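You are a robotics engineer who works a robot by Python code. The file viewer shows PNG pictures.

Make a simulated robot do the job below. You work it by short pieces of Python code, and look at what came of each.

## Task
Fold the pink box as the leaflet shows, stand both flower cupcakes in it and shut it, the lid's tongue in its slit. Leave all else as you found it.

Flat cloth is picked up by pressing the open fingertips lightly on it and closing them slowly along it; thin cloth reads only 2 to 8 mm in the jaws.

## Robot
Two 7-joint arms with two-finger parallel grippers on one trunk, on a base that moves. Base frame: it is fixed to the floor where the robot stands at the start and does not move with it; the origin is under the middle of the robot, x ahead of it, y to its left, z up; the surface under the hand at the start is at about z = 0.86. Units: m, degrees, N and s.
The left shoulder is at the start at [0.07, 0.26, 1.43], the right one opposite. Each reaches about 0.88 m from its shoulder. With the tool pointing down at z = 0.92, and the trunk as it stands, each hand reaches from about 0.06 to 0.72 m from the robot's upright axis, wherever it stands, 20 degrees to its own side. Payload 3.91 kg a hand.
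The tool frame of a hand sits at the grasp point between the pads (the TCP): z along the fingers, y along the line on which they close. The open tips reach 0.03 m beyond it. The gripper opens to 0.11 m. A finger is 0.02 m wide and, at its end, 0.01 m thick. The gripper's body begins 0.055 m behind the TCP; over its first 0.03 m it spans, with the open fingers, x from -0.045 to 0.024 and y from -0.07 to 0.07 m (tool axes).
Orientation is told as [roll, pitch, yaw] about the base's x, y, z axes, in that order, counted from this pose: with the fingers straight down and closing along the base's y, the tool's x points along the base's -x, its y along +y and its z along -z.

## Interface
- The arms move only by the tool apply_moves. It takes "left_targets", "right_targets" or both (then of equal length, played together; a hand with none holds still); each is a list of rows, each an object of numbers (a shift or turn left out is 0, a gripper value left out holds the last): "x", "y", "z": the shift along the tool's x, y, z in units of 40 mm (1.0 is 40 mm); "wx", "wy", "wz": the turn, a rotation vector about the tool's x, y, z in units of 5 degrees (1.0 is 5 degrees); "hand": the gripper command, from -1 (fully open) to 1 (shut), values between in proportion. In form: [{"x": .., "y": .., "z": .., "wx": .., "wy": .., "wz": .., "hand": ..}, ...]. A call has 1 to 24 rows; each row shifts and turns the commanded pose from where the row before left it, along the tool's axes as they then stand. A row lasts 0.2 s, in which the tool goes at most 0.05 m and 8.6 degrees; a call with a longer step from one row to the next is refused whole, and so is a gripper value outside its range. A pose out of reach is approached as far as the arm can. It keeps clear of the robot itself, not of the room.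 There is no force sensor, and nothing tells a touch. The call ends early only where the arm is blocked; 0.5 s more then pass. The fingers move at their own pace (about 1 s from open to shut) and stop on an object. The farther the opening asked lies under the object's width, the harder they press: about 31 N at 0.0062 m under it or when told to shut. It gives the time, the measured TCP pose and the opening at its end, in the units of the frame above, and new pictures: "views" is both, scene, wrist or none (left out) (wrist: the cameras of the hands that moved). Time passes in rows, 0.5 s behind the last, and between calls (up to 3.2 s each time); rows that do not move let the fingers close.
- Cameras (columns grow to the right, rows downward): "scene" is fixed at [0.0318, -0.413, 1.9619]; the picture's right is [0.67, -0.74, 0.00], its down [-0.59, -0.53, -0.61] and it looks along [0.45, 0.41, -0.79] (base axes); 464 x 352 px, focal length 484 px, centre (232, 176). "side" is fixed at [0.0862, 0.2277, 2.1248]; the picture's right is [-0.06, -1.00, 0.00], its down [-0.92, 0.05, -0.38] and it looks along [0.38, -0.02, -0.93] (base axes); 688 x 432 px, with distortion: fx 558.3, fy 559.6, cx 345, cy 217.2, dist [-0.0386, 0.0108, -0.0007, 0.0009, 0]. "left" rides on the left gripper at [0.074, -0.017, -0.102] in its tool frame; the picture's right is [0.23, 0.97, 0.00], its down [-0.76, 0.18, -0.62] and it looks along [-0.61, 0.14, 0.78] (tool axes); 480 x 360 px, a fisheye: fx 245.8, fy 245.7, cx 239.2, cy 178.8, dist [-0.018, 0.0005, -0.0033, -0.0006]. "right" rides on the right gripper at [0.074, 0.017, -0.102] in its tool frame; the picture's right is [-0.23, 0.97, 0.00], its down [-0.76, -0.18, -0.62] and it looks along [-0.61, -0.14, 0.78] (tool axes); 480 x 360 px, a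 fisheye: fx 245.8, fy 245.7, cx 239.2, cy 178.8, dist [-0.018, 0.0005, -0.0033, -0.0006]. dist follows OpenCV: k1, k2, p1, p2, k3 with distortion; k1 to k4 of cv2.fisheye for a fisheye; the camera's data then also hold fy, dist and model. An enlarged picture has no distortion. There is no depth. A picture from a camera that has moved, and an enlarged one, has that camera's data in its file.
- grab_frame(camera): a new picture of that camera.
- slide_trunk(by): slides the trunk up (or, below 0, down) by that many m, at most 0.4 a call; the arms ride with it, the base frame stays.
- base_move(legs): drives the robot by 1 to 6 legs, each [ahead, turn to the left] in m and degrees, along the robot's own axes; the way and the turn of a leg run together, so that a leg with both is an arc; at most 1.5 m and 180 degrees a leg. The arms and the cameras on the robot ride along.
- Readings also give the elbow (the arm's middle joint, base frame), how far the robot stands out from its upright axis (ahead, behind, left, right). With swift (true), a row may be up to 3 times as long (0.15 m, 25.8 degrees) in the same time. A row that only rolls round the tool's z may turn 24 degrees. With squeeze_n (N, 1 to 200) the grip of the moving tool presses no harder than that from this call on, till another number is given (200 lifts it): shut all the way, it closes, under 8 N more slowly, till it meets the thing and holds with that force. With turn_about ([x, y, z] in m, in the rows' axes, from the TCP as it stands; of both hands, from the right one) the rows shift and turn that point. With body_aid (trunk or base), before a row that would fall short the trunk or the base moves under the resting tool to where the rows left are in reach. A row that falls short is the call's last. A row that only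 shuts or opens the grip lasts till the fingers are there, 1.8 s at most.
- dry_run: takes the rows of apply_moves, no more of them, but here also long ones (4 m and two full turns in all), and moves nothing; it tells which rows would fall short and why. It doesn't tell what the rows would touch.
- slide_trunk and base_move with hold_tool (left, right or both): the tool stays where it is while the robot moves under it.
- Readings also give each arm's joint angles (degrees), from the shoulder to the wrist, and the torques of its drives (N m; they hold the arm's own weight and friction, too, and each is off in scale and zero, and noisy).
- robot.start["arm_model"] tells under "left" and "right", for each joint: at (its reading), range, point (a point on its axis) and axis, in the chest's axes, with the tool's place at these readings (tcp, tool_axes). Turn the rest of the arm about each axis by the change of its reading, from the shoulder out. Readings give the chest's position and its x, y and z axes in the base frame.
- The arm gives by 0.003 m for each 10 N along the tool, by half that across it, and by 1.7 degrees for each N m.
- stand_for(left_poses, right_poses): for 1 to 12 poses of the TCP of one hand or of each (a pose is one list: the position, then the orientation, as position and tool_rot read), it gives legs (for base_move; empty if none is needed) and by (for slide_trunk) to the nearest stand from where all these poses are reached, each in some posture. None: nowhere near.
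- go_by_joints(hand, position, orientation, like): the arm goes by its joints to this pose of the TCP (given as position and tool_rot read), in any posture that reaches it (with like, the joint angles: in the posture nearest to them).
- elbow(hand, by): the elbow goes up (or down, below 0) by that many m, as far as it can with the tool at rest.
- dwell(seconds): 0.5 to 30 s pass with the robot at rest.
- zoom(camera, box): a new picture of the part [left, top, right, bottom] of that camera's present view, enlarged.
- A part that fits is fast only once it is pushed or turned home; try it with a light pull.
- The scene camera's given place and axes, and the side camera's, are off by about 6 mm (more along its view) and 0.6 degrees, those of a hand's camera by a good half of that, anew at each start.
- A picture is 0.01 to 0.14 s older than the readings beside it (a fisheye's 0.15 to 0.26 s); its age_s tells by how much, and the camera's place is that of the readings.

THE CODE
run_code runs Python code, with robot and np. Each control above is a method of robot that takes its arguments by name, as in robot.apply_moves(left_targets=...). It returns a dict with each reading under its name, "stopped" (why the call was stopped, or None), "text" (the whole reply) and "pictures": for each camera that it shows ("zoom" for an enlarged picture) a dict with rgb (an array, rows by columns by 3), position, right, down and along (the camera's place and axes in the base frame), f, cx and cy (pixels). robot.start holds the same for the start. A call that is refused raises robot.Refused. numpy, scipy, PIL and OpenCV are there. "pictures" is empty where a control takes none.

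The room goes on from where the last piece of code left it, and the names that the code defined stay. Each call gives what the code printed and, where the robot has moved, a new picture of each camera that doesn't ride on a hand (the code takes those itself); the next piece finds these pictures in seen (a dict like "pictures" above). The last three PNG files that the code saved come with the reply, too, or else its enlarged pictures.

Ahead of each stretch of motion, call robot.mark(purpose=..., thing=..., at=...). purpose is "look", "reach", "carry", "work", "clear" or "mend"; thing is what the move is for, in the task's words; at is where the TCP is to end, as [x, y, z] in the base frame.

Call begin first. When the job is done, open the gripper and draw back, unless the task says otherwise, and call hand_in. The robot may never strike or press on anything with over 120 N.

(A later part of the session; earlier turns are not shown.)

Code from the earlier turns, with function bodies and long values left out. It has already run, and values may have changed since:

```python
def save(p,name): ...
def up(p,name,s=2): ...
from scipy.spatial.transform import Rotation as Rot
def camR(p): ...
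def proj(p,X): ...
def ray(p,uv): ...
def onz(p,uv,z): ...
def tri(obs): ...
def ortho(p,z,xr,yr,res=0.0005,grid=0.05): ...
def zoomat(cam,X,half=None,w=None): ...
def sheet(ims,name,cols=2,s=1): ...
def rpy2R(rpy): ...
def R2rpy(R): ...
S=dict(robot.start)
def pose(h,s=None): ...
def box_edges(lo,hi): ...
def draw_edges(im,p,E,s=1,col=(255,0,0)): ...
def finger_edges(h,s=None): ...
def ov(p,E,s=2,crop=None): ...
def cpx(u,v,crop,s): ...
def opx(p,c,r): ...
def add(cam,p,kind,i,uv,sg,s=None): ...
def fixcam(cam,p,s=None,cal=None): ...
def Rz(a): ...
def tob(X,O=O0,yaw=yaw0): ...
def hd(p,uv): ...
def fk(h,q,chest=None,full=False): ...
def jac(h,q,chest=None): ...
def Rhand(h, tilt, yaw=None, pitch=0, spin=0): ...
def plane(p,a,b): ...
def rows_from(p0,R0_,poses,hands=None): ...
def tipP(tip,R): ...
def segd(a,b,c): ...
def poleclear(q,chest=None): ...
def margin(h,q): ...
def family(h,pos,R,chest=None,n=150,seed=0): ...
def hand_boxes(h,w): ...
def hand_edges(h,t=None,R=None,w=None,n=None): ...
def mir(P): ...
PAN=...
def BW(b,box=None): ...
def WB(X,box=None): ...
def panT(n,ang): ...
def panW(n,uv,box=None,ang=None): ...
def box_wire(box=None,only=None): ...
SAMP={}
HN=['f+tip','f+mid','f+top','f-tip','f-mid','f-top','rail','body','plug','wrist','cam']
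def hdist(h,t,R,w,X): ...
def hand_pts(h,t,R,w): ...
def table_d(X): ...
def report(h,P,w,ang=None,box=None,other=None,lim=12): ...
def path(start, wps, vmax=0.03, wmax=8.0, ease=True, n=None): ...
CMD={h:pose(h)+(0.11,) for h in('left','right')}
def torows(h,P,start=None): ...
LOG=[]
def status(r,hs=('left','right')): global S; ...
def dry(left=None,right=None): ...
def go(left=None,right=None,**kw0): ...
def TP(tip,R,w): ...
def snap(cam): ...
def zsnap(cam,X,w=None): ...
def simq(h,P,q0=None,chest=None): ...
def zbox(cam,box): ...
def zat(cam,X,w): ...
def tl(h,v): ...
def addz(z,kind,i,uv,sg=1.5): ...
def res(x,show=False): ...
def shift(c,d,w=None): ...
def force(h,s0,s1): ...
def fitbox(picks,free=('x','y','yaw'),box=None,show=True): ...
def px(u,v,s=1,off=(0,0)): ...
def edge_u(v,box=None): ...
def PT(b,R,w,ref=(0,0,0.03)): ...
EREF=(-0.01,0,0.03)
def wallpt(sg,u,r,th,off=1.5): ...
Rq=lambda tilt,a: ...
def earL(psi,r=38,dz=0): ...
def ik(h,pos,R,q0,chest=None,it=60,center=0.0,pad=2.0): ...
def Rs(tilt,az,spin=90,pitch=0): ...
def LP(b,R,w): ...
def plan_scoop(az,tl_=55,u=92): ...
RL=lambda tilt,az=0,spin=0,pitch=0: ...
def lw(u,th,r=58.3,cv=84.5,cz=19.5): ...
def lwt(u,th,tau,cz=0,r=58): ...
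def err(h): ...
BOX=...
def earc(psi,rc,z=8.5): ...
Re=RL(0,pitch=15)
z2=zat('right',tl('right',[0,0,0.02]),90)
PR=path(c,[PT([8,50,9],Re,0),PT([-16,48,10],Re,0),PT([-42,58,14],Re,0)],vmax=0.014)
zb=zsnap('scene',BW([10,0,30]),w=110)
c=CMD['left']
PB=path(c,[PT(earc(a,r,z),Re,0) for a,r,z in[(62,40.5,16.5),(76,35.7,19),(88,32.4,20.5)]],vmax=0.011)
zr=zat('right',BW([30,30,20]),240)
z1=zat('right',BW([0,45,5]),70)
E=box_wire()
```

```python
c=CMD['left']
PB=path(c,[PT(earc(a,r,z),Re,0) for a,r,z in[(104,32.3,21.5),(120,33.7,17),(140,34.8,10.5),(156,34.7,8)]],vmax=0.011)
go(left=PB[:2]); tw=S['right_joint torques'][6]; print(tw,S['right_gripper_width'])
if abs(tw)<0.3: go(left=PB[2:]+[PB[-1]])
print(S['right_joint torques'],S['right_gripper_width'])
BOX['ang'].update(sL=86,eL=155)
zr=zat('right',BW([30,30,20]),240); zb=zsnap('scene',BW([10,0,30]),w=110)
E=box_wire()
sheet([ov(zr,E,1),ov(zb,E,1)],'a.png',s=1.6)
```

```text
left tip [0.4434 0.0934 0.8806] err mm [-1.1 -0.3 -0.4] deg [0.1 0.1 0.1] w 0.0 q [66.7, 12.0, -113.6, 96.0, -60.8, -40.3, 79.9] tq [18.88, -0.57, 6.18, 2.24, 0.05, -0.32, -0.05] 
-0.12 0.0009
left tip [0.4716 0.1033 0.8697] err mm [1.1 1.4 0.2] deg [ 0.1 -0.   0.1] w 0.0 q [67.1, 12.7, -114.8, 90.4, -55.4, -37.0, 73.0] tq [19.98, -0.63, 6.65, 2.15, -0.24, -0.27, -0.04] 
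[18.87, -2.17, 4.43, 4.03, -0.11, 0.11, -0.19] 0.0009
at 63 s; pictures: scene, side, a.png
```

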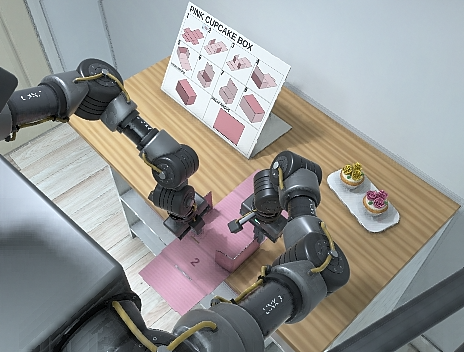

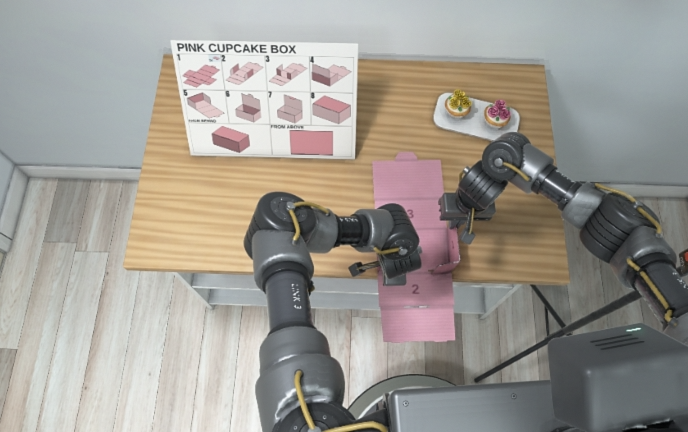

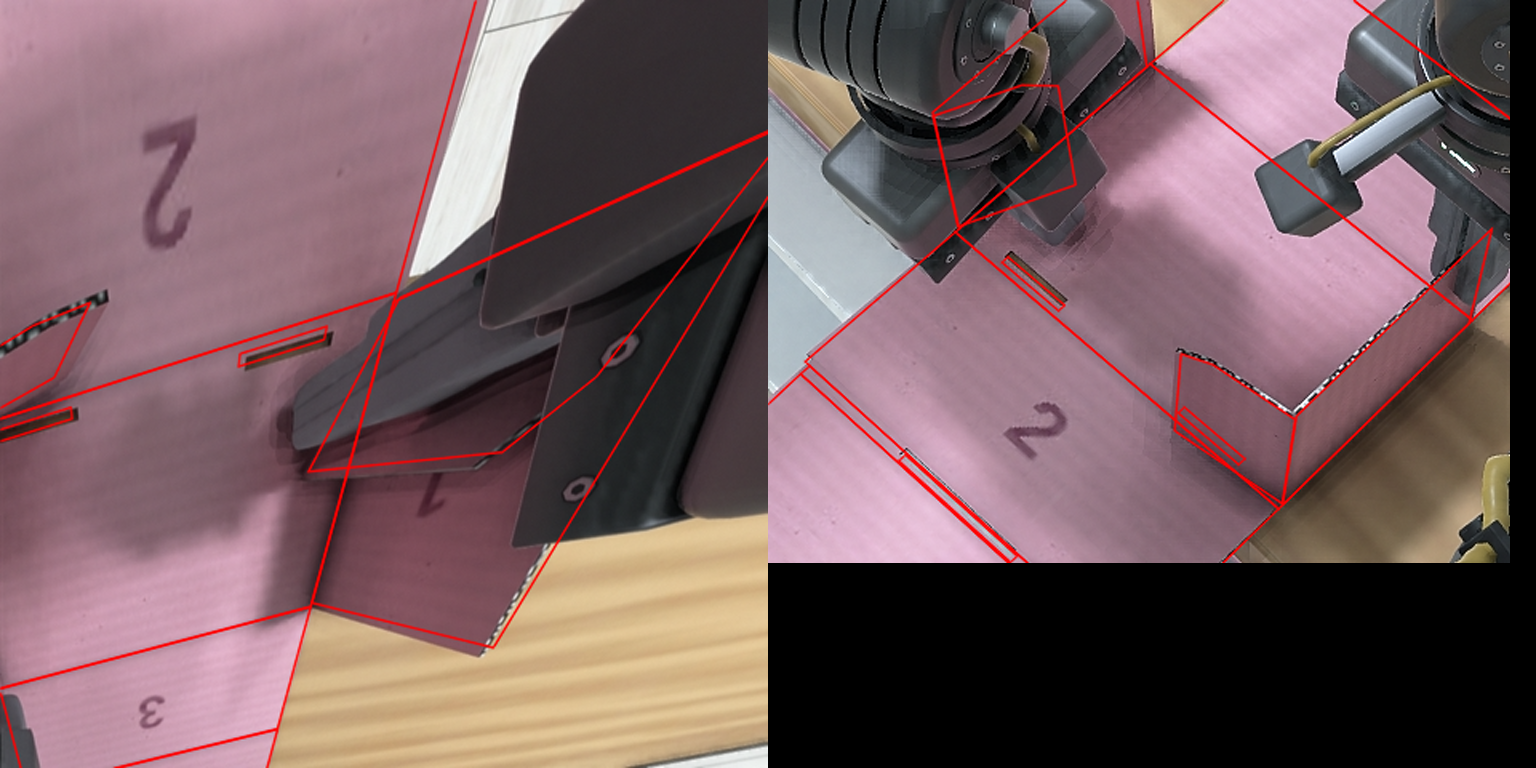

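```python
robot.dwell(seconds=4)
c=CMD['left']
PR=path(c,[PT(earc(a,r,z),Re,0) for a,r,z in[(135,35,9),(112,35,9.5),(88,35,10)]]+[PT([-34,64,15],RL(6,pitch=12),0),PT([-52,84,21],RL(18,pitch=8),0)],vmax=0.018)
robot.mark(purpose='reach',thing='pink box, front wall (2)',at=[float(v) for v in BW([-62,95,0])])
go(left=PR+[PR[-1]])
BOX['ang'].update(sL=89,eL=86)
zr=zat('right',BW([30,10,20]),260); zb=zsnap('scene',BW([10,10,30]),w=110); za=zsnap('side',BW([30,10,30]))
E=box_wire()
sheet([ov(zr,E,1),ov(zb,E,1),ov(za,E,1)],'a.png',s=1.4)
```

```text
left tip [0.3931 0.1277 0.8837] err mm [-0.1 -0.5  1.1] deg [-0.2 -0.1  0.1] w 0.0 q [63.6, 32.3, -114.2, 107.7, -35.1, -31.2, 56.0] tq [16.13, 2.71, 6.1, 3.7, 0.49, 0.18, -0.07]
at 69 s; pictures: scene, side, a.png
```

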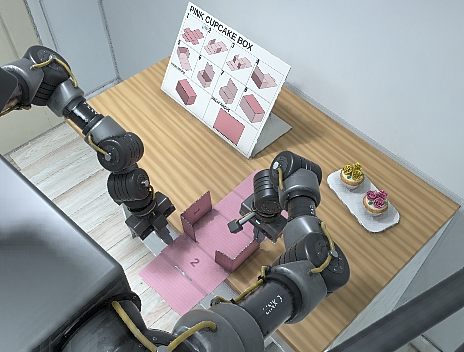

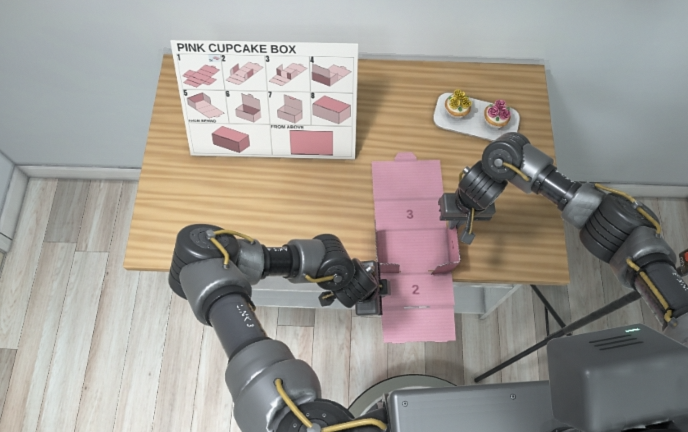

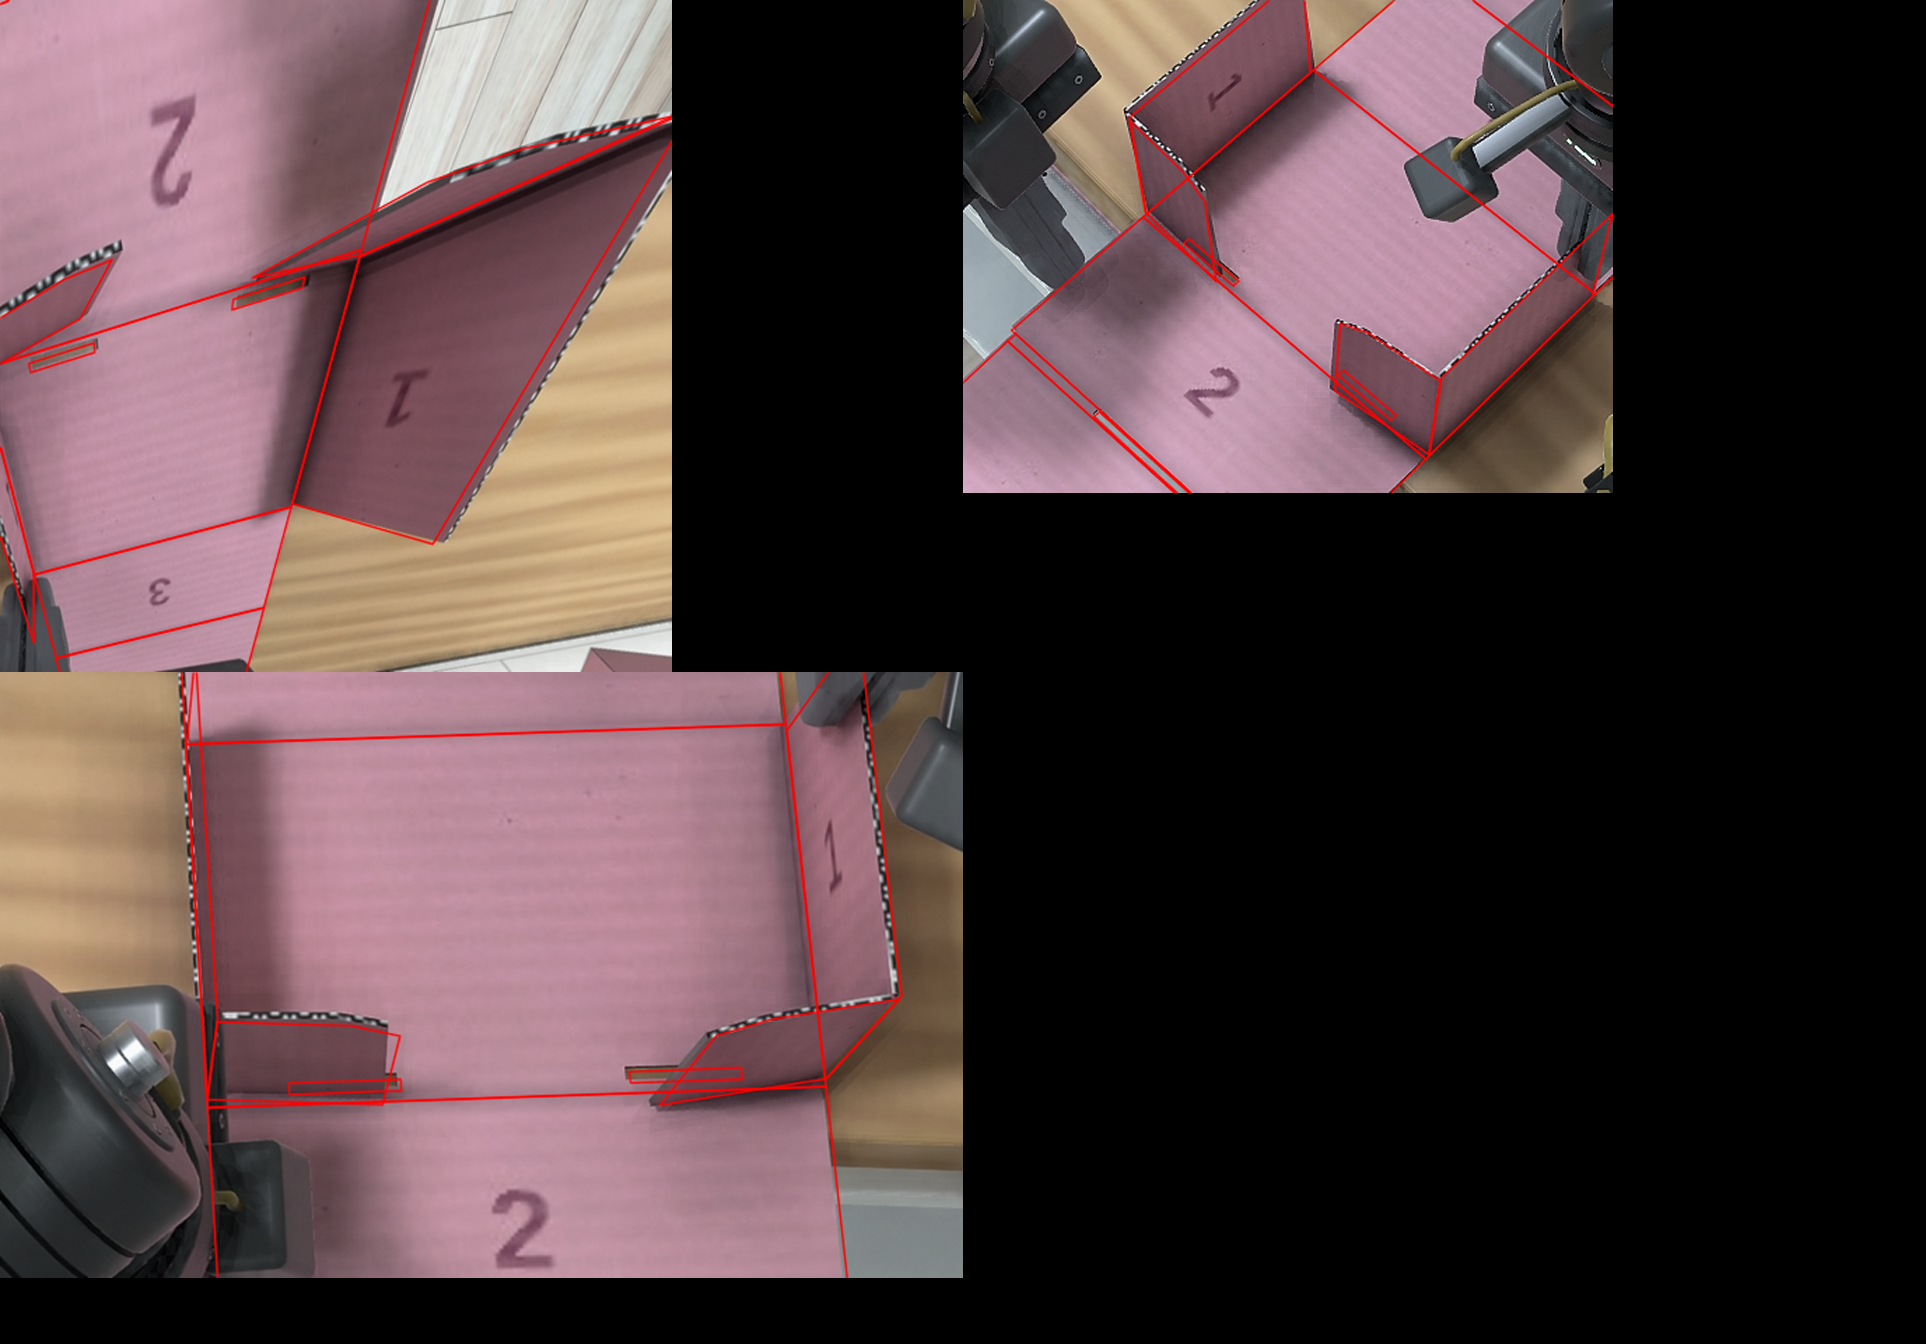

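```python
o=(963,0); o2=(0,672); s_=1.4
BOX=fitbox([(zb,'sL',(0.3,164.4,-0.75),px(1127,111,s_,o)),(zb,'eL',(-49,154.2,-0.75),px(1204,189,s_,o)),(zb,'eR',(-49,-154.2,-0.75),px(1337,321,s_,o)),(zb,'sR',(0.3,-164.4,-0.75),px(1441,377,s_,o)),(zb,'front',(-80.3,86.9),px(1011,328,s_,o)),(zb,'sL',(105,86.9),px(1314,70,s_,o)),
 (zr,'sL',(105,164.4),px(441,541,s_)),(zr,'sL',(105,86.9),px(294,504,s_)),(zr,'base',(2.8,48),px(271,292,s_)),(zr,'base',(2.8,-48),px(63,352,s_)),
 (za,'eL',(-49,154.2,-0.75),px(387,1023,s_,o2)),(za,'eR',(-49,-154.2,-0.75),px(708,1034,s_,o2)),(za,'sR',(0.3,-164.4,-0.75),px(897,994,s_,o2)),(za,'base',(4.5,-32.3),px(625,1067,s_,o2)),(za,'eR',(-49,-88.7,-1.5),px(651,1106,s_,o2))],free=('x','y','yaw','sR','eR','sL','eL'))
for n,uv in [('eL',(-35.4,162.2)),('eR',(-35.4,-162.2)),('eL',(-49,88.7)),('eR',(-49,-88.7))]: print(n,WB(panW(n,uv)[0]))
```

```text
O [0.443  0.0444 0.8616] yaw -1.64  {'sR': 85.2, 'eR': 83.2, 'sL': 87.1, 'eL': 90.7} res mm [2.  0.2 0.4 1.1 1.  2.4 1.1 1.1 0.5 2.4 0.3 0.3 0.9 1.5 0.9]
eL [ 0.4045 55.3152 76.9772]
eR [ -4.2077 -58.1915  77.9831]
eL [ 0.56   38.0547  4.2499]
eR [ -5.8242 -38.5699   5.875 ]
at 69 s; pictures: none, as the robot has not moved
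```

```python
HG=dict(sL=(0,86.4),sR=(0,-86.4),eL=(0.15,0),eR=(0.15,0),front=(-2.2,0),strip=(-80.2,0),inner=(-85.15,0),back=(107.2,0),lid=(186.9,0),tongue=(295,0))
def panT(n,ang):
    par,pt,ax,_=PAN[n]
    if par is None: return np.eye(3),np.zeros(3)
    Rp,tp=panT(par,ang); R=Rot.from_rotvec(np.radians(ang.get(n,0))*np.array([ax[0],ax[1],0.])).as_matrix(); p=np.array([HG[n][0],HG[n][1],-0.75])
    return Rp@R,Rp@(p-R@p)+tp
BOX=fitbox([(zb,'sL',(0.3,164.4,-0.75),px(1127,111,s_,o)),(zb,'eL',(-49,154.2,-0.75),px(1204,189,s_,o)),(zb,'eR',(-49,-154.2,-0.75),px(1337,321,s_,o)),(zb,'sR',(0.3,-164.4,-0.75),px(1441,377,s_,o)),(zb,'front',(-80.3,86.9),px(1011,328,s_,o)),
 (zr,'sL',(105,164.4),px(441,541,s_)),(zr,'sL',(105,87.2),px(294,504,s_)),(zr,'base',(2.8,48),px(271,292,s_)),(zr,'base',(2.8,-48),px(63,352,s_)),
 (za,'eL',(-49,154.2,-0.75),px(387,1023,s_,o2)),(za,'eR',(-49,-154.2,-0.75),px(708,1034,s_,o2)),(za,'sR',(0.3,-164.4,-0.75),px(897,994,s_,o2)),(za,'base',(4.5,-32.3),px(625,1067,s_,o2)),(za,'eR',(-49,-88.7,-1.5),px(651,1106,s_,o2))],free=('x','y','yaw','sR','eR','sL','eL'))
zA=zat('right',BW([105,88,76]),45); zB=zat('right',BW([105,86,0]),45)
c=CMD['left']
PN=path(c,[PT([-26,100,48],RL(28,pitch=3),0,EREF),PT([6,98,64],RL(35),0,EREF),PT([8,87.3,64],RL(35),0,EREF)],vmax=0.02)
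PN=PN[:-1]+[PT([8,90,64],RL(35),0,EREF),PN[-1],PN[-1]]
for p in PN: print(np.round(WB(p[0]+p[1]@np.array(EREF))),report('left',p[:2],0,lim=8))
robot.mark(purpose='work',thing='pink box, set the left side wall (1) upright',at=[float(v) for v in PN[-1][0]])
go(left=PN)
zA2=zat('right',BW([105,88,76]),45); BOX['ang']['sL']=90
zb=zsnap('scene',BW([10,50,40]),w=78)
sheet([ov(zA,box_wire(),1),ov(zA2,box_wire(),1),ov(zB,box_wire(),1),ov(zb,box_wire(),1)],'a.png',s=1.2)
```

```text
O [0.4431 0.0446 0.8616] yaw -1.39  {'sR': 84.3, 'eR': 81.7, 'sL': 86.7, 'eL': 89.7} res mm [2.  0.2 0.5 1.  1.1 0.8 1.6 0.3 2.9 0.4 0.7 0.5 1.3 0.4]
[-48.  82.  30.] 
[-38.  96.  39.] 
[-26. 100.  48.] 
[-6. 99. 59.] 
[ 7. 97. 64.] sL:f-tip 7.8; eL:f-tip 7.2
[ 8. 90. 64.] sL:f-tip 0.6; eL:f-tip 0.2
[ 8. 87. 64.] sL:f-tip -1.2; eL:f-tip -1.7
[ 8. 87. 64.] sL:f-tip -1.2; eL:f-tip -1.7
left tip [0.4538 0.1396 0.9204] err mm [ 0.3 -0.2  0.5] deg [-0.2 -0.2  0.1] w 0.0 q [66.4, 38.8, -110.0, 95.0, -29.1, 2.2, 47.2] tq [17.8, 2.85, 7.67, 2.95, 0.73, 0.44, -0.04]
at 70 s; pictures: scene, side, a.png
```

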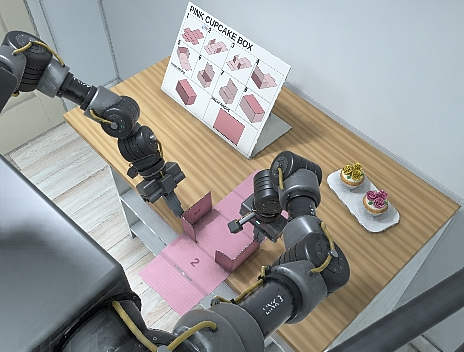

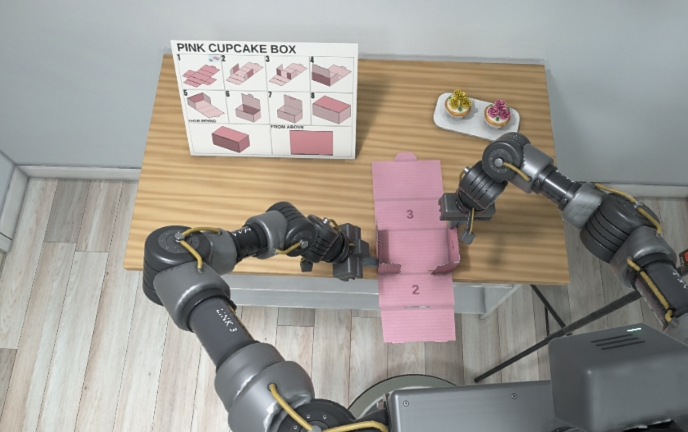

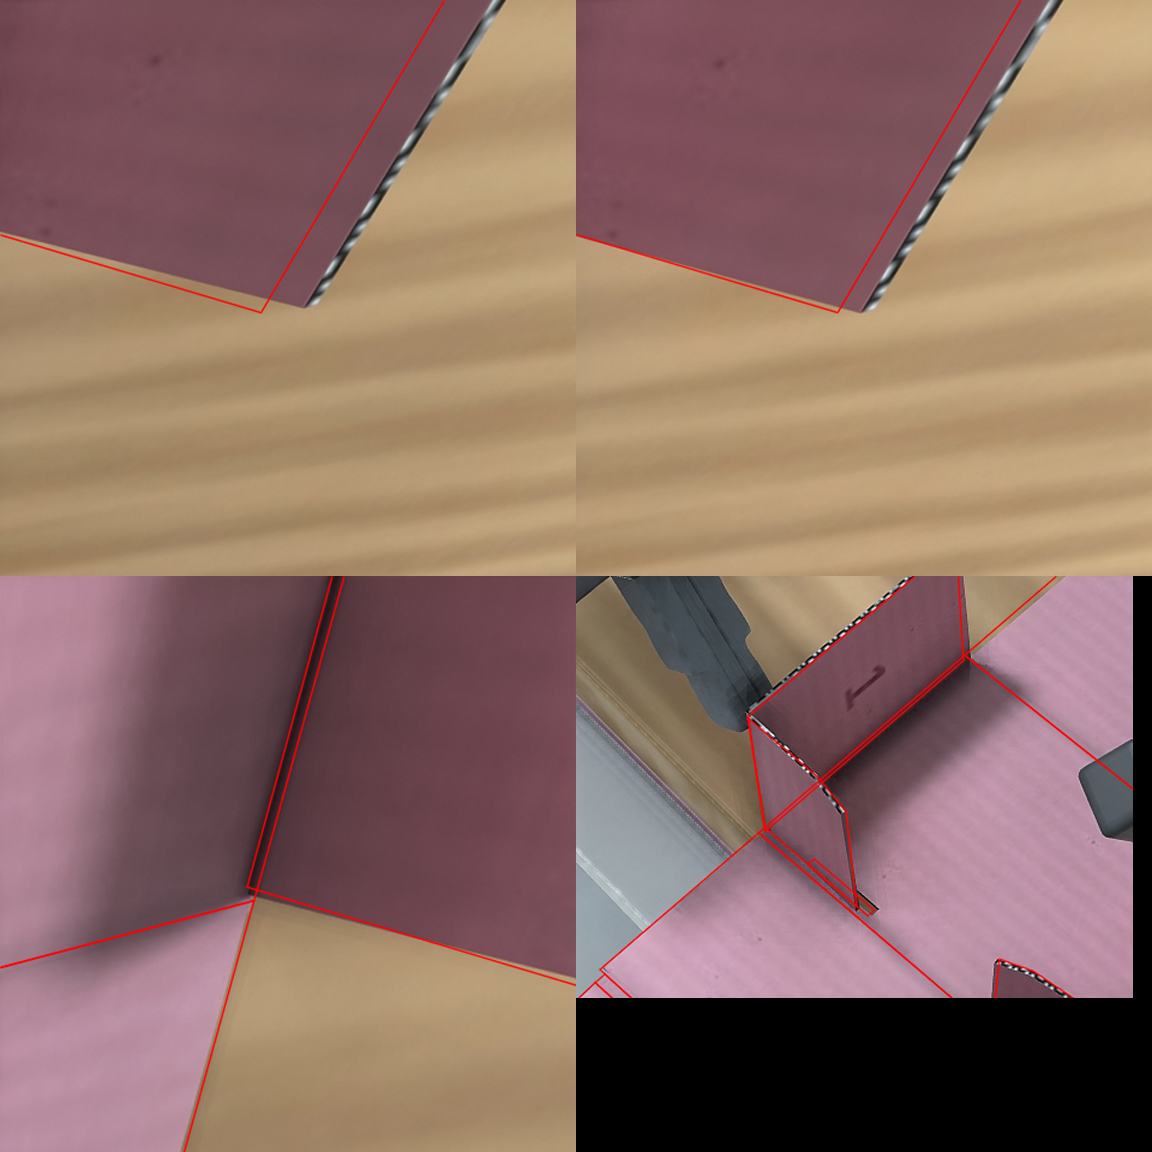

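```python
za=zsnap('side',BW([60,70,40]),w=70); print(za['f'])
sheet([za['rgb'],ov(za,box_wire(),1)],'a.png',s=1.4)
```

```text
5486.0
at 70 s; pictures: a.png
```

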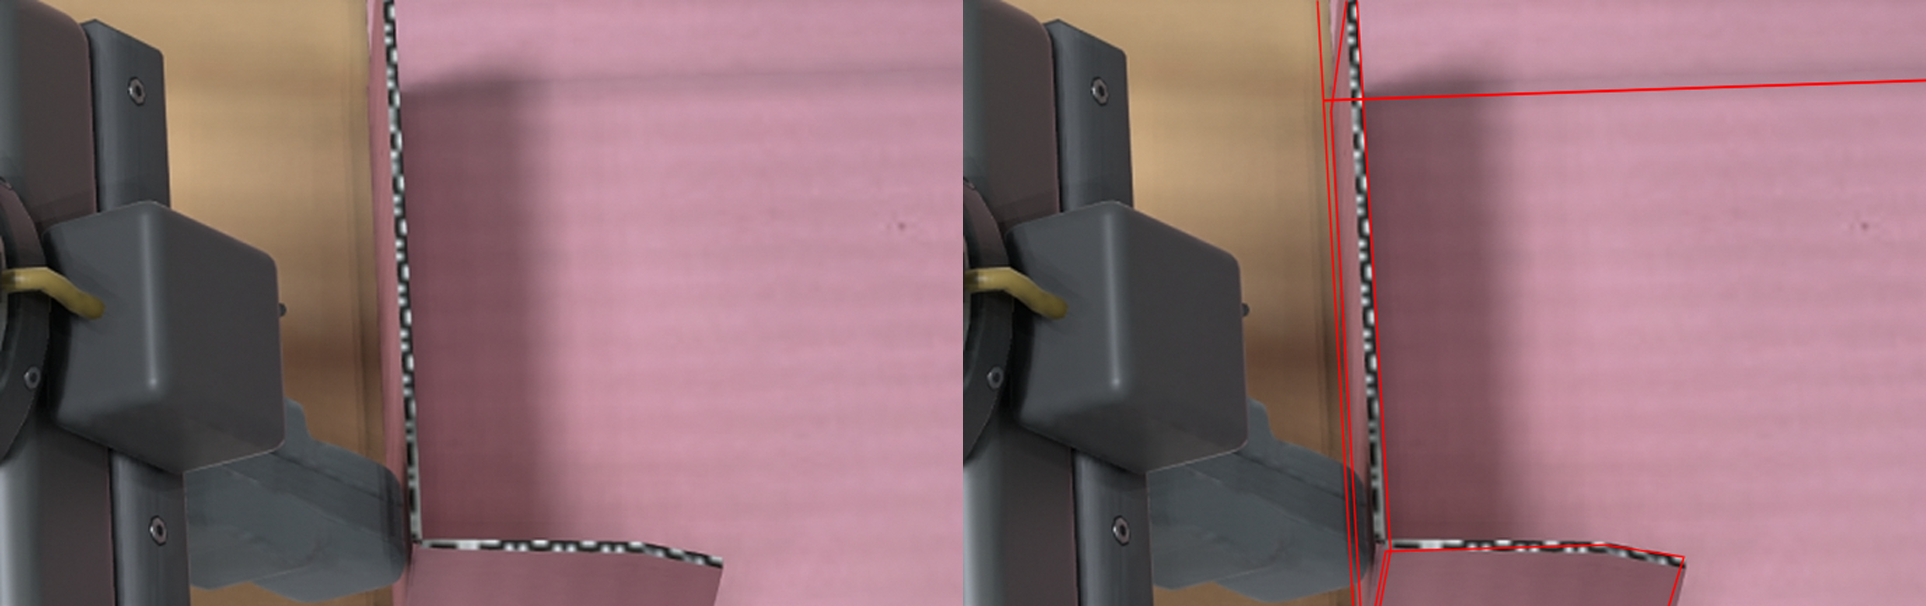

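```python
BOX['O'][1]=0.0435; BOX['O'][0]=0.4434
c=CMD['left']; g=shift(c,Rz(BOX['yaw'])@np.array([0,-0.0021,0]))
go(left=[g,g]); za1=zsnap('side',BW([60,70,40]),w=70)
uf=-62
PA=path(CMD['left'],[PT([4,97,62],RL(36),0,EREF),PT([-38,110,34],RL(43),0,EREF),PT([uf,106,4],RL(48),0,EREF),PT([uf,92,-12],RL(48),0,EREF),PT([uf,73,-17],RL(48),0,EREF)],vmax=0.022)
for p in PA: print(np.round(WB(p[0]+p[1]@np.array(EREF))),report('left',p[:2],0,lim=10))
print(dry(left=PA))
robot.mark(purpose='reach',thing='pink box, front wall (2)',at=[float(v) for v in PA[-1][0]])
go(left=PA+[PA[-1]]); za2=zsnap('side',BW([60,70,40]),w=70)
sheet([za1['rgb'],za2['rgb']],'a.png',s=1.4)
```

```text
left tip [0.4532 0.1399 0.9203] err mm [-0.3  2.1  0.4] deg [-0.1 -0.2  0.1] w 0.0 q [66.4, 38.7, -109.9, 95.1, -29.2, 1.9, 47.4] tq [19.38, 2.9, 6.4, 2.36, 0.56, 0.46, 0.0] 
[ 4. 97. 62.] 
[-10. 105.  54.] 
[-28. 110.  42.] 
[-44. 109.  28.] 
[-59. 107.  12.] 
[-62. 101.  -5.] 
[-62.  83. -15.] front:f+tip 8.9
[-62.  73. -17.] front:f+tip 3.3; strip:f-mid 6.3; inner:f-mid 9.4
every row is in reach
left tip [0.384  0.1257 0.8361] err mm [ 0.7  1.  -1.1] deg [-0.1  0.1 -0.1] w 0.0 q [49.1, 38.6, -110.0, 85.5, -11.7, 12.1, 34.6] tq [14.55, 5.23, 5.48, 3.86, 0.59, 0.7, -0.01]
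at 73 s; pictures: scene, side, a.png
```

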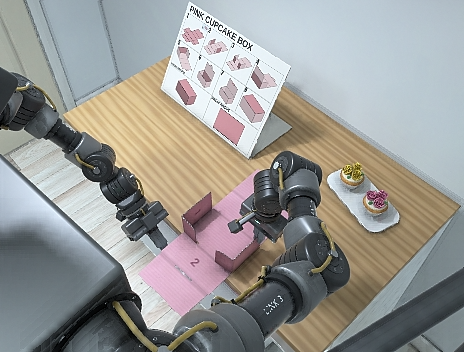

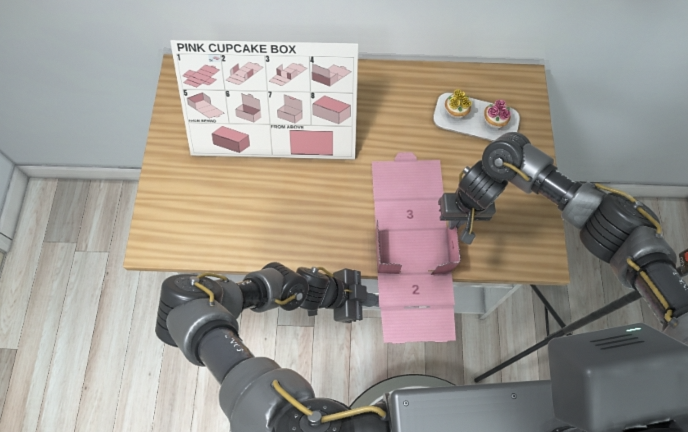

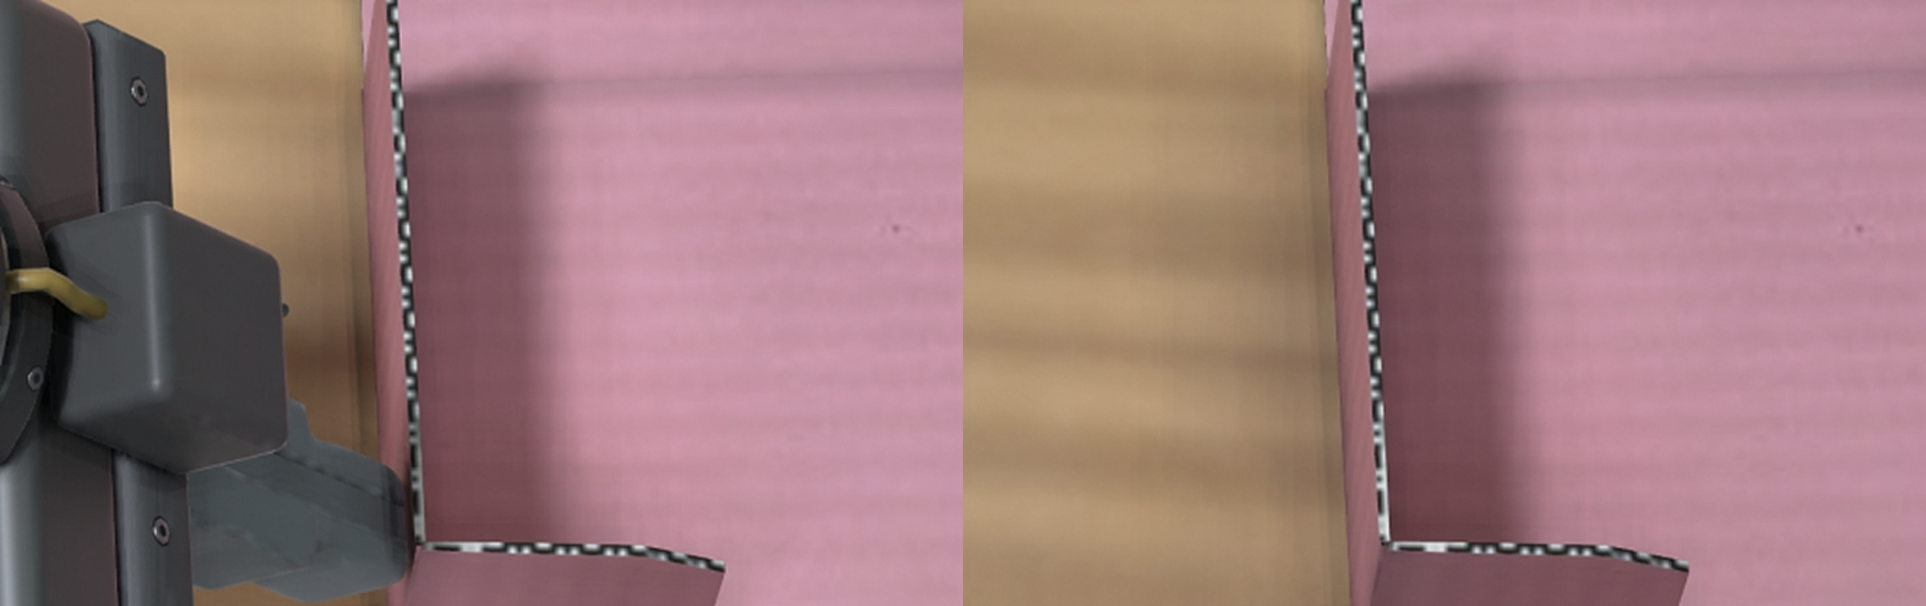

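```python
BOX['O'][1]=0.0443; BOX['ang'].update(sL=89.5,eL=90,sR=84.7,eR=82)
def RF(tilt,lean=0): return RL(tilt)@Rot.from_euler('x',-lean,degrees=True).as_matrix()
print(Rz(BOX['yaw']).T@RF(25,17))
def FB(b,tilt,lean,w,x=-0.01,back=0.01): return PT(b,RF(tilt,lean),w,(x,w/2+back,0.03))
c=CMD['left']
F1=path(c,[FB(b,t,l,w) for b,t,l,w in[([-52,73,-2],48,0,0),([-49,72,17],47,2,0.008),([-41,70,35],45,6,0.022),([-28,67,50],43,10,0.038),([-15,64,61],41,14,0.052),([-3.2,60,68],39,17,0.062)]],vmax=0.016)
def rot_about(c,axis_pt,axis,deg):
    dR=Rot.from_rotvec(np.radians(deg)*np.array(axis)).as_matrix(); return (axis_pt+dR@(c[0]-axis_pt),dR@c[1],c[2])
ux=Rz(BOX['yaw'])[:,0]; n=len(F1)
R1=[rot_about(CMD['right'],BW([0,-86.4,-0.75]),-ux,4.7*np.clip((k-(n-5))/4,0,1)) for k in range(n)]
oth=('right',)+R1[-1]
for p,r_ in zip(F1,R1):
    for phi in np.arange(0,100,1.):
        ang=dict(BOX['ang'],front=phi); X=np.vstack([panW(k,np.c_[SAMP[k],np.full(len(SAMP[k]),-1.5)],None,ang) for k in('front','strip','inner')]); d=hdist('left',*p,X)
        L=WB(p[0]+p[1]@np.array([-0.01,p[2]/2+0.01,0.03])); 
        if d.min()>0 and phi>np.degrees(np.arctan2(L[2],-2.2-L[0]))-1: break
    print(np.round(L),phi,HN[d.argmin()],report('left',p[:2],p[2],ang=ang,other=oth,lim=6),np.round(R2rpy(r_[1]),1))
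print(np.round(simq('left',F1)[-1]),np.round(simq('right',R1)[-1]),dry(left=F1,right=R1))
```

```text
[[-0.      0.9563  0.2924]
 [ 0.9063  0.1236 -0.4042]
 [-0.4226  0.265  -0.8667]]
[-52.  73.  -9.] 7.0 f+tip front:f+tip 1.7; other 195 [ 5.   0.  -1.5]
[-51.  73.   6.] 23.0 f+tip front:f+tip 1.4; other 189 [ 5.   0.  -1.5]
[-47.  72.  21.] 39.0 f+tip front:f+mid 1.0; other 185 [ 5.   0.  -1.5]
[-41.  70.  35.] 57.0 f+mid front:f+mid 1.5; other 181 [ 3.8 -0.  -1.5]
[-28.  67.  50.] 72.0 f+mid front:f+mid 2.4; strip:f+mid 3.8; other 166 [ 2.7 -0.  -1.5]
[-11.  63.  64.] 84.0 f+mid front:f+mid 2.0; strip:f+mid 1.6; inner:f+mid 1.7; other 147 [ 1.5 -0.  -1.5]
[-3. 60. 68.] 90.0 f+tip sL:f+mid 4.7; eL:f+tip 4.1; front:f+tip 1.8; strip:f+mid 2.9; inner:f+mid 2.9; other 138 [ 0.3 -0.  -1.5]
[  51.   44. -107.  111.   -7.  -25.   36.] [ 59.   1. -73.  54. -82. -34. 137.] every row is in reach
at 73 s; pictures: scene, side
```

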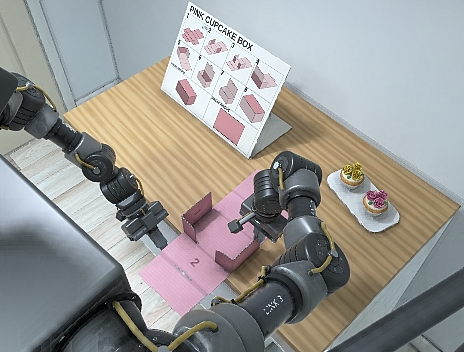

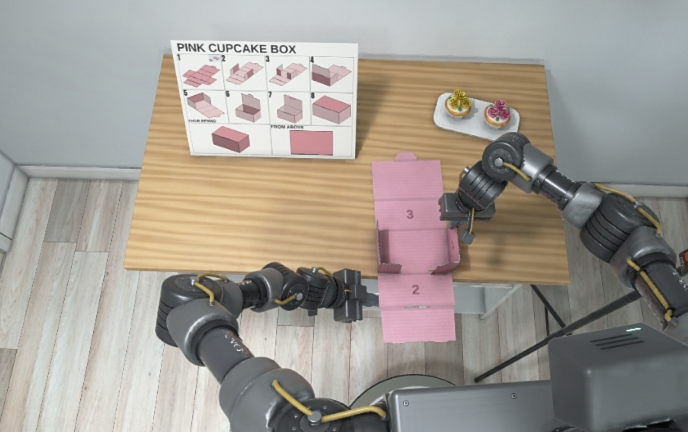

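```python
c=CMD['left']
F1=path(c,[FB(b,t,l,w) for b,t,l,w in[([-48,73,-4],48,0,0),([-44,72,12],47,3,0.008),([-36,70,27],45,7,0.022),([-25,67,41],43,11,0.038),([-13,64,52],41,15,0.052),([-3.2,60,60],39,17,0.062)]],vmax=0.012)
n=len(F1); print(n,[np.round(WB(p[0]+p[1]@np.array([-0.01,p[2]/2+0.01,0.03]))) for p in F1])
k0=4
robot.mark(purpose='work',thing='pink box, fold up the front wall (2)',at=[float(v) for v in F1[-1][0]])
go(left=F1[:k0]+[F1[k0-1]]); print(S['right_joint torques'],S['right_gripper_width'])
BOX['ang']['front']=45
zr=zat('right',BW([10,0,20]),280); zb=zsnap('scene',BW([-10,0,40]),w=120); za=zsnap('side',BW([0,0,30]))
E=box_wire()
sheet([ov(zr,E,1),ov(zb,E,1),ov(za,E,1)],'a.png',s=1.4)
```

```text
8 [array([-49.,  73., -11.]), array([-47.,  73.,  -0.]), array([-44.,  72.,  11.]), array([-38.,  71.,  23.]), array([-31.,  69.,  34.]), array([-20.,  66.,  46.]), array([-8., 62., 56.]), array([-3., 60., 60.])]
left tip [0.3866 0.1239 0.874 ] err mm [-1.2  1.9 -1.7] deg [-0.   0.4  0.1] w 0.018 q [50.5, 43.3, -108.1, 97.6, -11.2, -0.6, 36.0] tq [16.59, 2.83, 8.2, 5.04, 1.58, 1.19, 0.0] 
[17.85, -3.22, 4.86, 4.14, 0.21, 0.12, 0.06] 0.001
at 74 s; pictures: scene, side, a.png
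```

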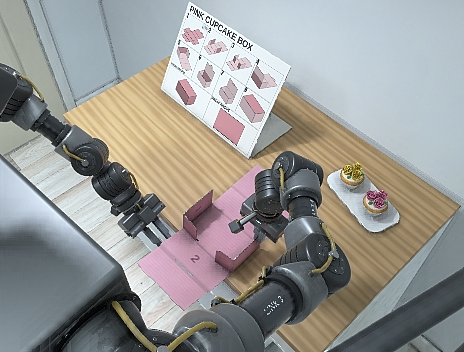

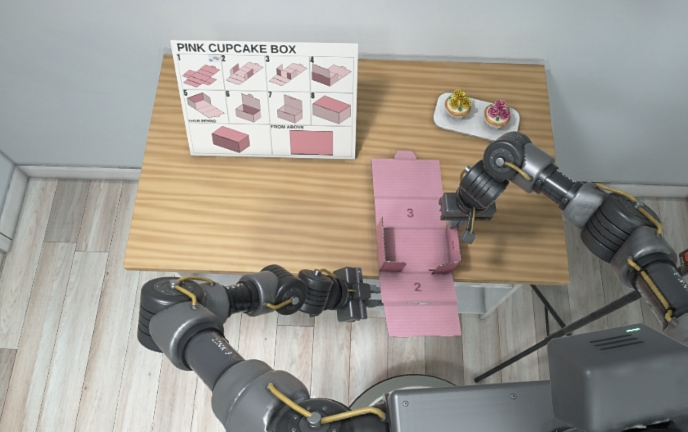

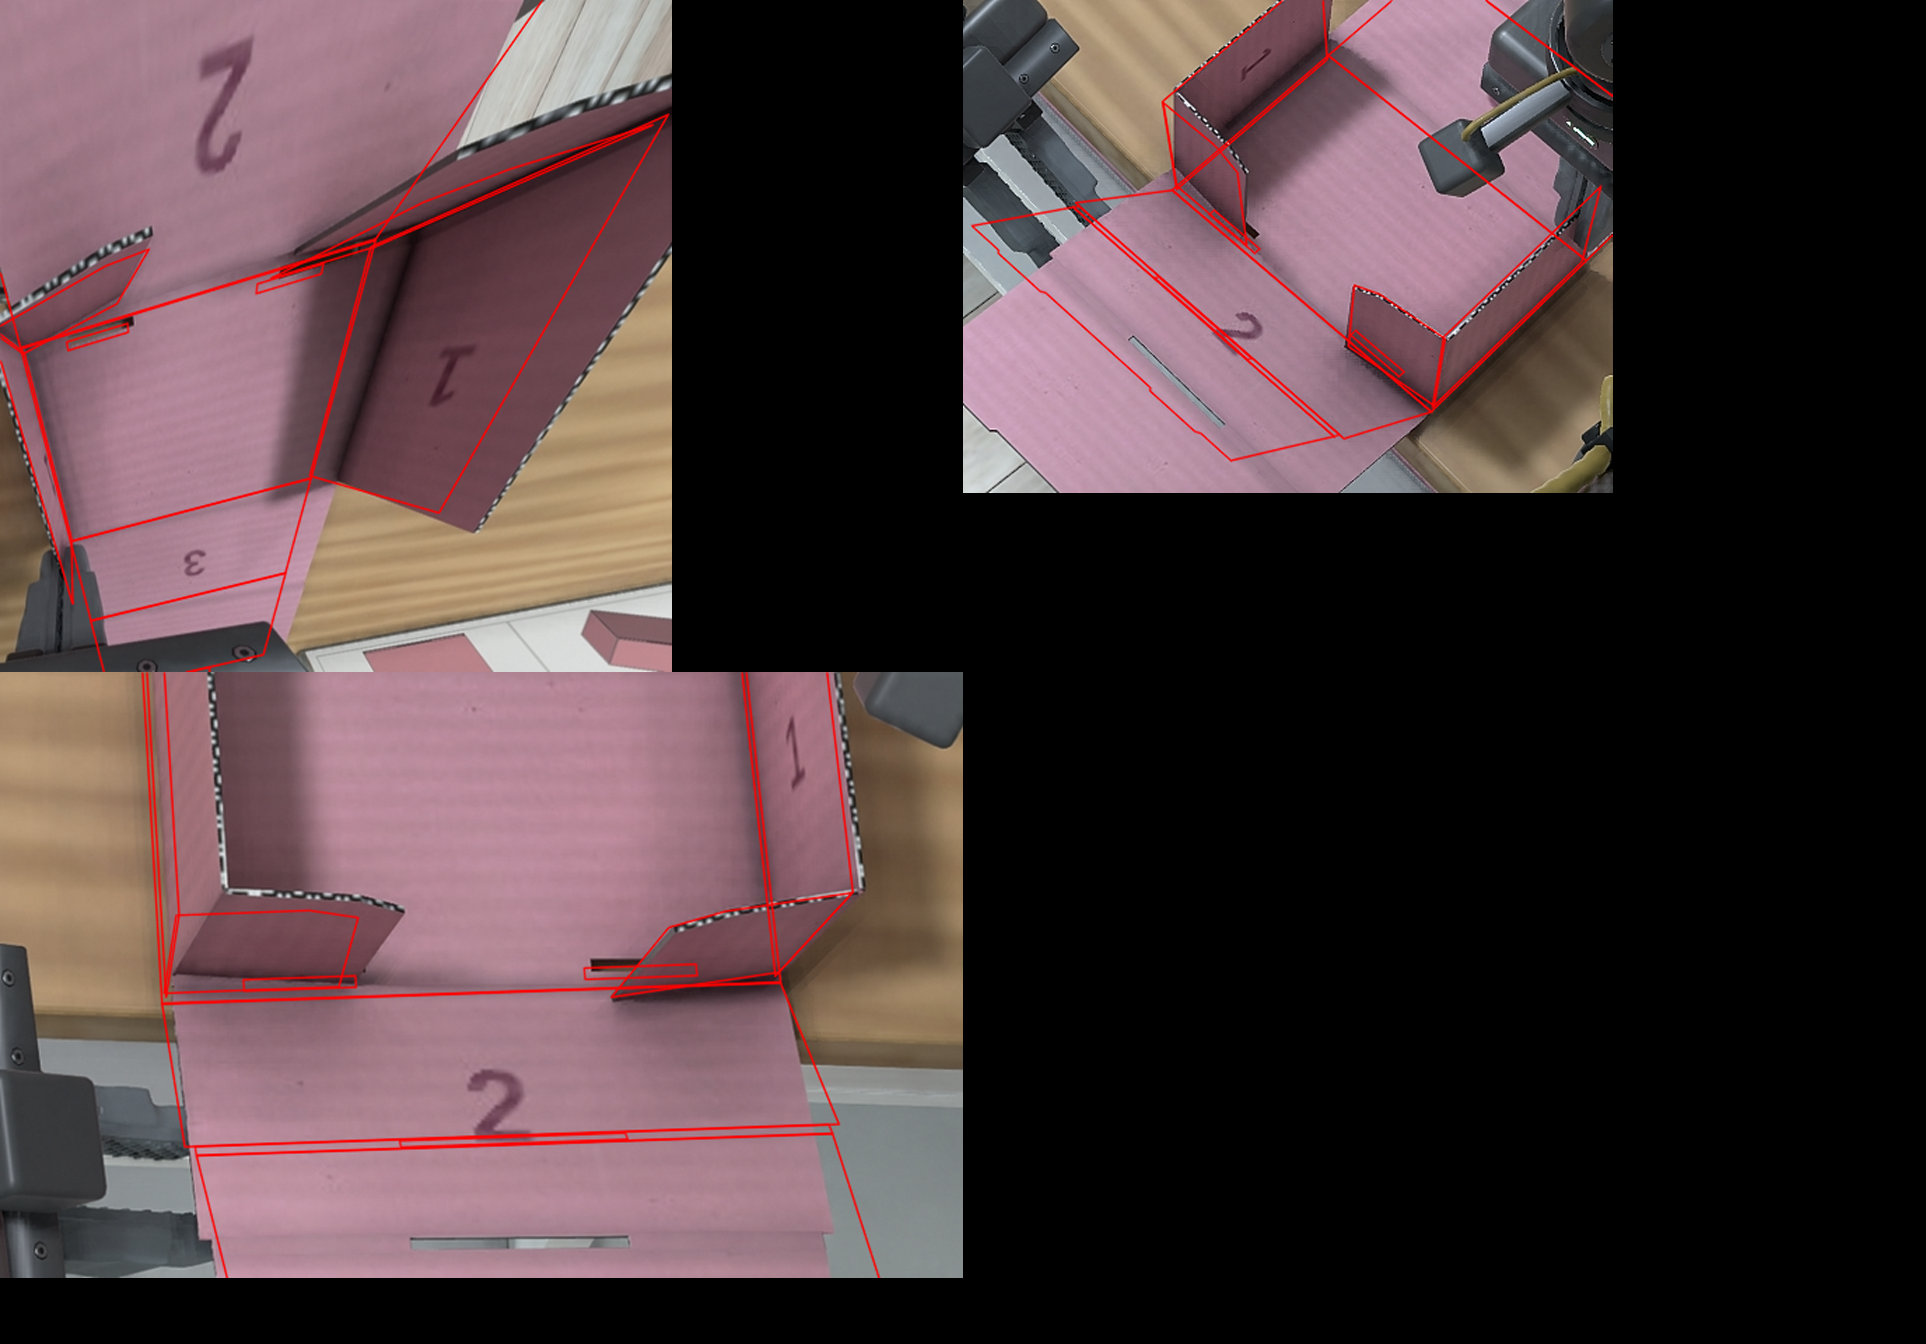

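```python
b=dict(O=BOX['O']+[0,0,0.01],yaw=BOX['yaw'],ang=dict(sR=92,eR=82,sL=89.5,eL=90,front=15),rp=[7,0])
o=(963,0); o2=(0,672); s_=1.4
b=fitbox([(za,'strip',(-82.7,0),px(520,1243,s_,o2)),(za,'front',(-80.3,86.9),px(198,1240,s_,o2)),(za,'front',(-80.3,-86.9),px(833,1232,s_,o2)),(za,'sL',(0.3,164.4,-0.75),px(225,889,s_,o2)),(za,'eL',(-49,154.2,-0.75),px(404,911,s_,o2)),(za,'eR',(-49,-154.2,-0.75),px(673,930,s_,o2)),(za,'sR',(0.3,-164.4,-0.75),px(861,888,s_,o2)),(za,'base',(4.5,-32.3),px(591,960,s_,o2)),(za,'eR',(-49,-88.7,-1.5),px(612,1000,s_,o2)),
 (zb,'strip',(-82.7,0),px(1176,382,s_,o)),(zb,'sL',(0.3,164.4,-0.75),px(1176,91,s_,o)),(zb,'eL',(-49,154.2,-0.75),px(1246,170,s_,o)),(zb,'eR',(-49,-154.2,-0.75),px(1354,287,s_,o)),(zb,'sR',(0.3,-164.4,-0.75),px(1446,339,s_,o)),(zb,'front',(-80.3,86.9),px(1050,255,s_,o)),(zr,'sL',(105,164.4),px(474,532,s_)),(zr,'sL',(105,87.2),px(337,480,s_))],
 free=('x','y','z','yaw','roll','pitch','sR','eR','sL','eL','front'),box=b)
print(WB(panW('base',(0,-86.9),b)[0]),WB(panW('base',(0,86.9),b)[0]),WB(panW('eR',(-49,-88.7,-1.5),b)[0],b))
print(report('left',pose('left'),S['left_gripper_width'],box=b),force('left',LOG[-2][1],S))
z3=zsnap('side',BW([0,-50,10]),w=50); z4=zat('left',BW([-30,80,30]),200); sheet([z3['rgb'],z4['rgb']],'a.png',s=1.3)
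```

```text
O [0.4428 0.0438 0.8729] yaw -0.80 [np.float64(7.0743931524450145), np.float64(-0.00023827744738055587)] {'sR': 90.7, 'eR': 81.8, 'sL': 90.2, 'eL': 88.7, 'front': 13.9} res mm [0.6 1.2 0.2 1.3 1.  0.4 0.6 0.8 0.5 0.2 1.7 0.6 0.3 0.7 0.7 1.1 1. ]
[  0.2934 -86.7144   0.6547] [-1.4814 85.7534 22.0596] [ -7.575  -37.8301   0.9409]
front:f+tip -0.5; strip:f-mid 8.6; inner:f-mid 9.5 [-2.5745  4.2204 -2.4872]
at 74 s; pictures: a.png
```

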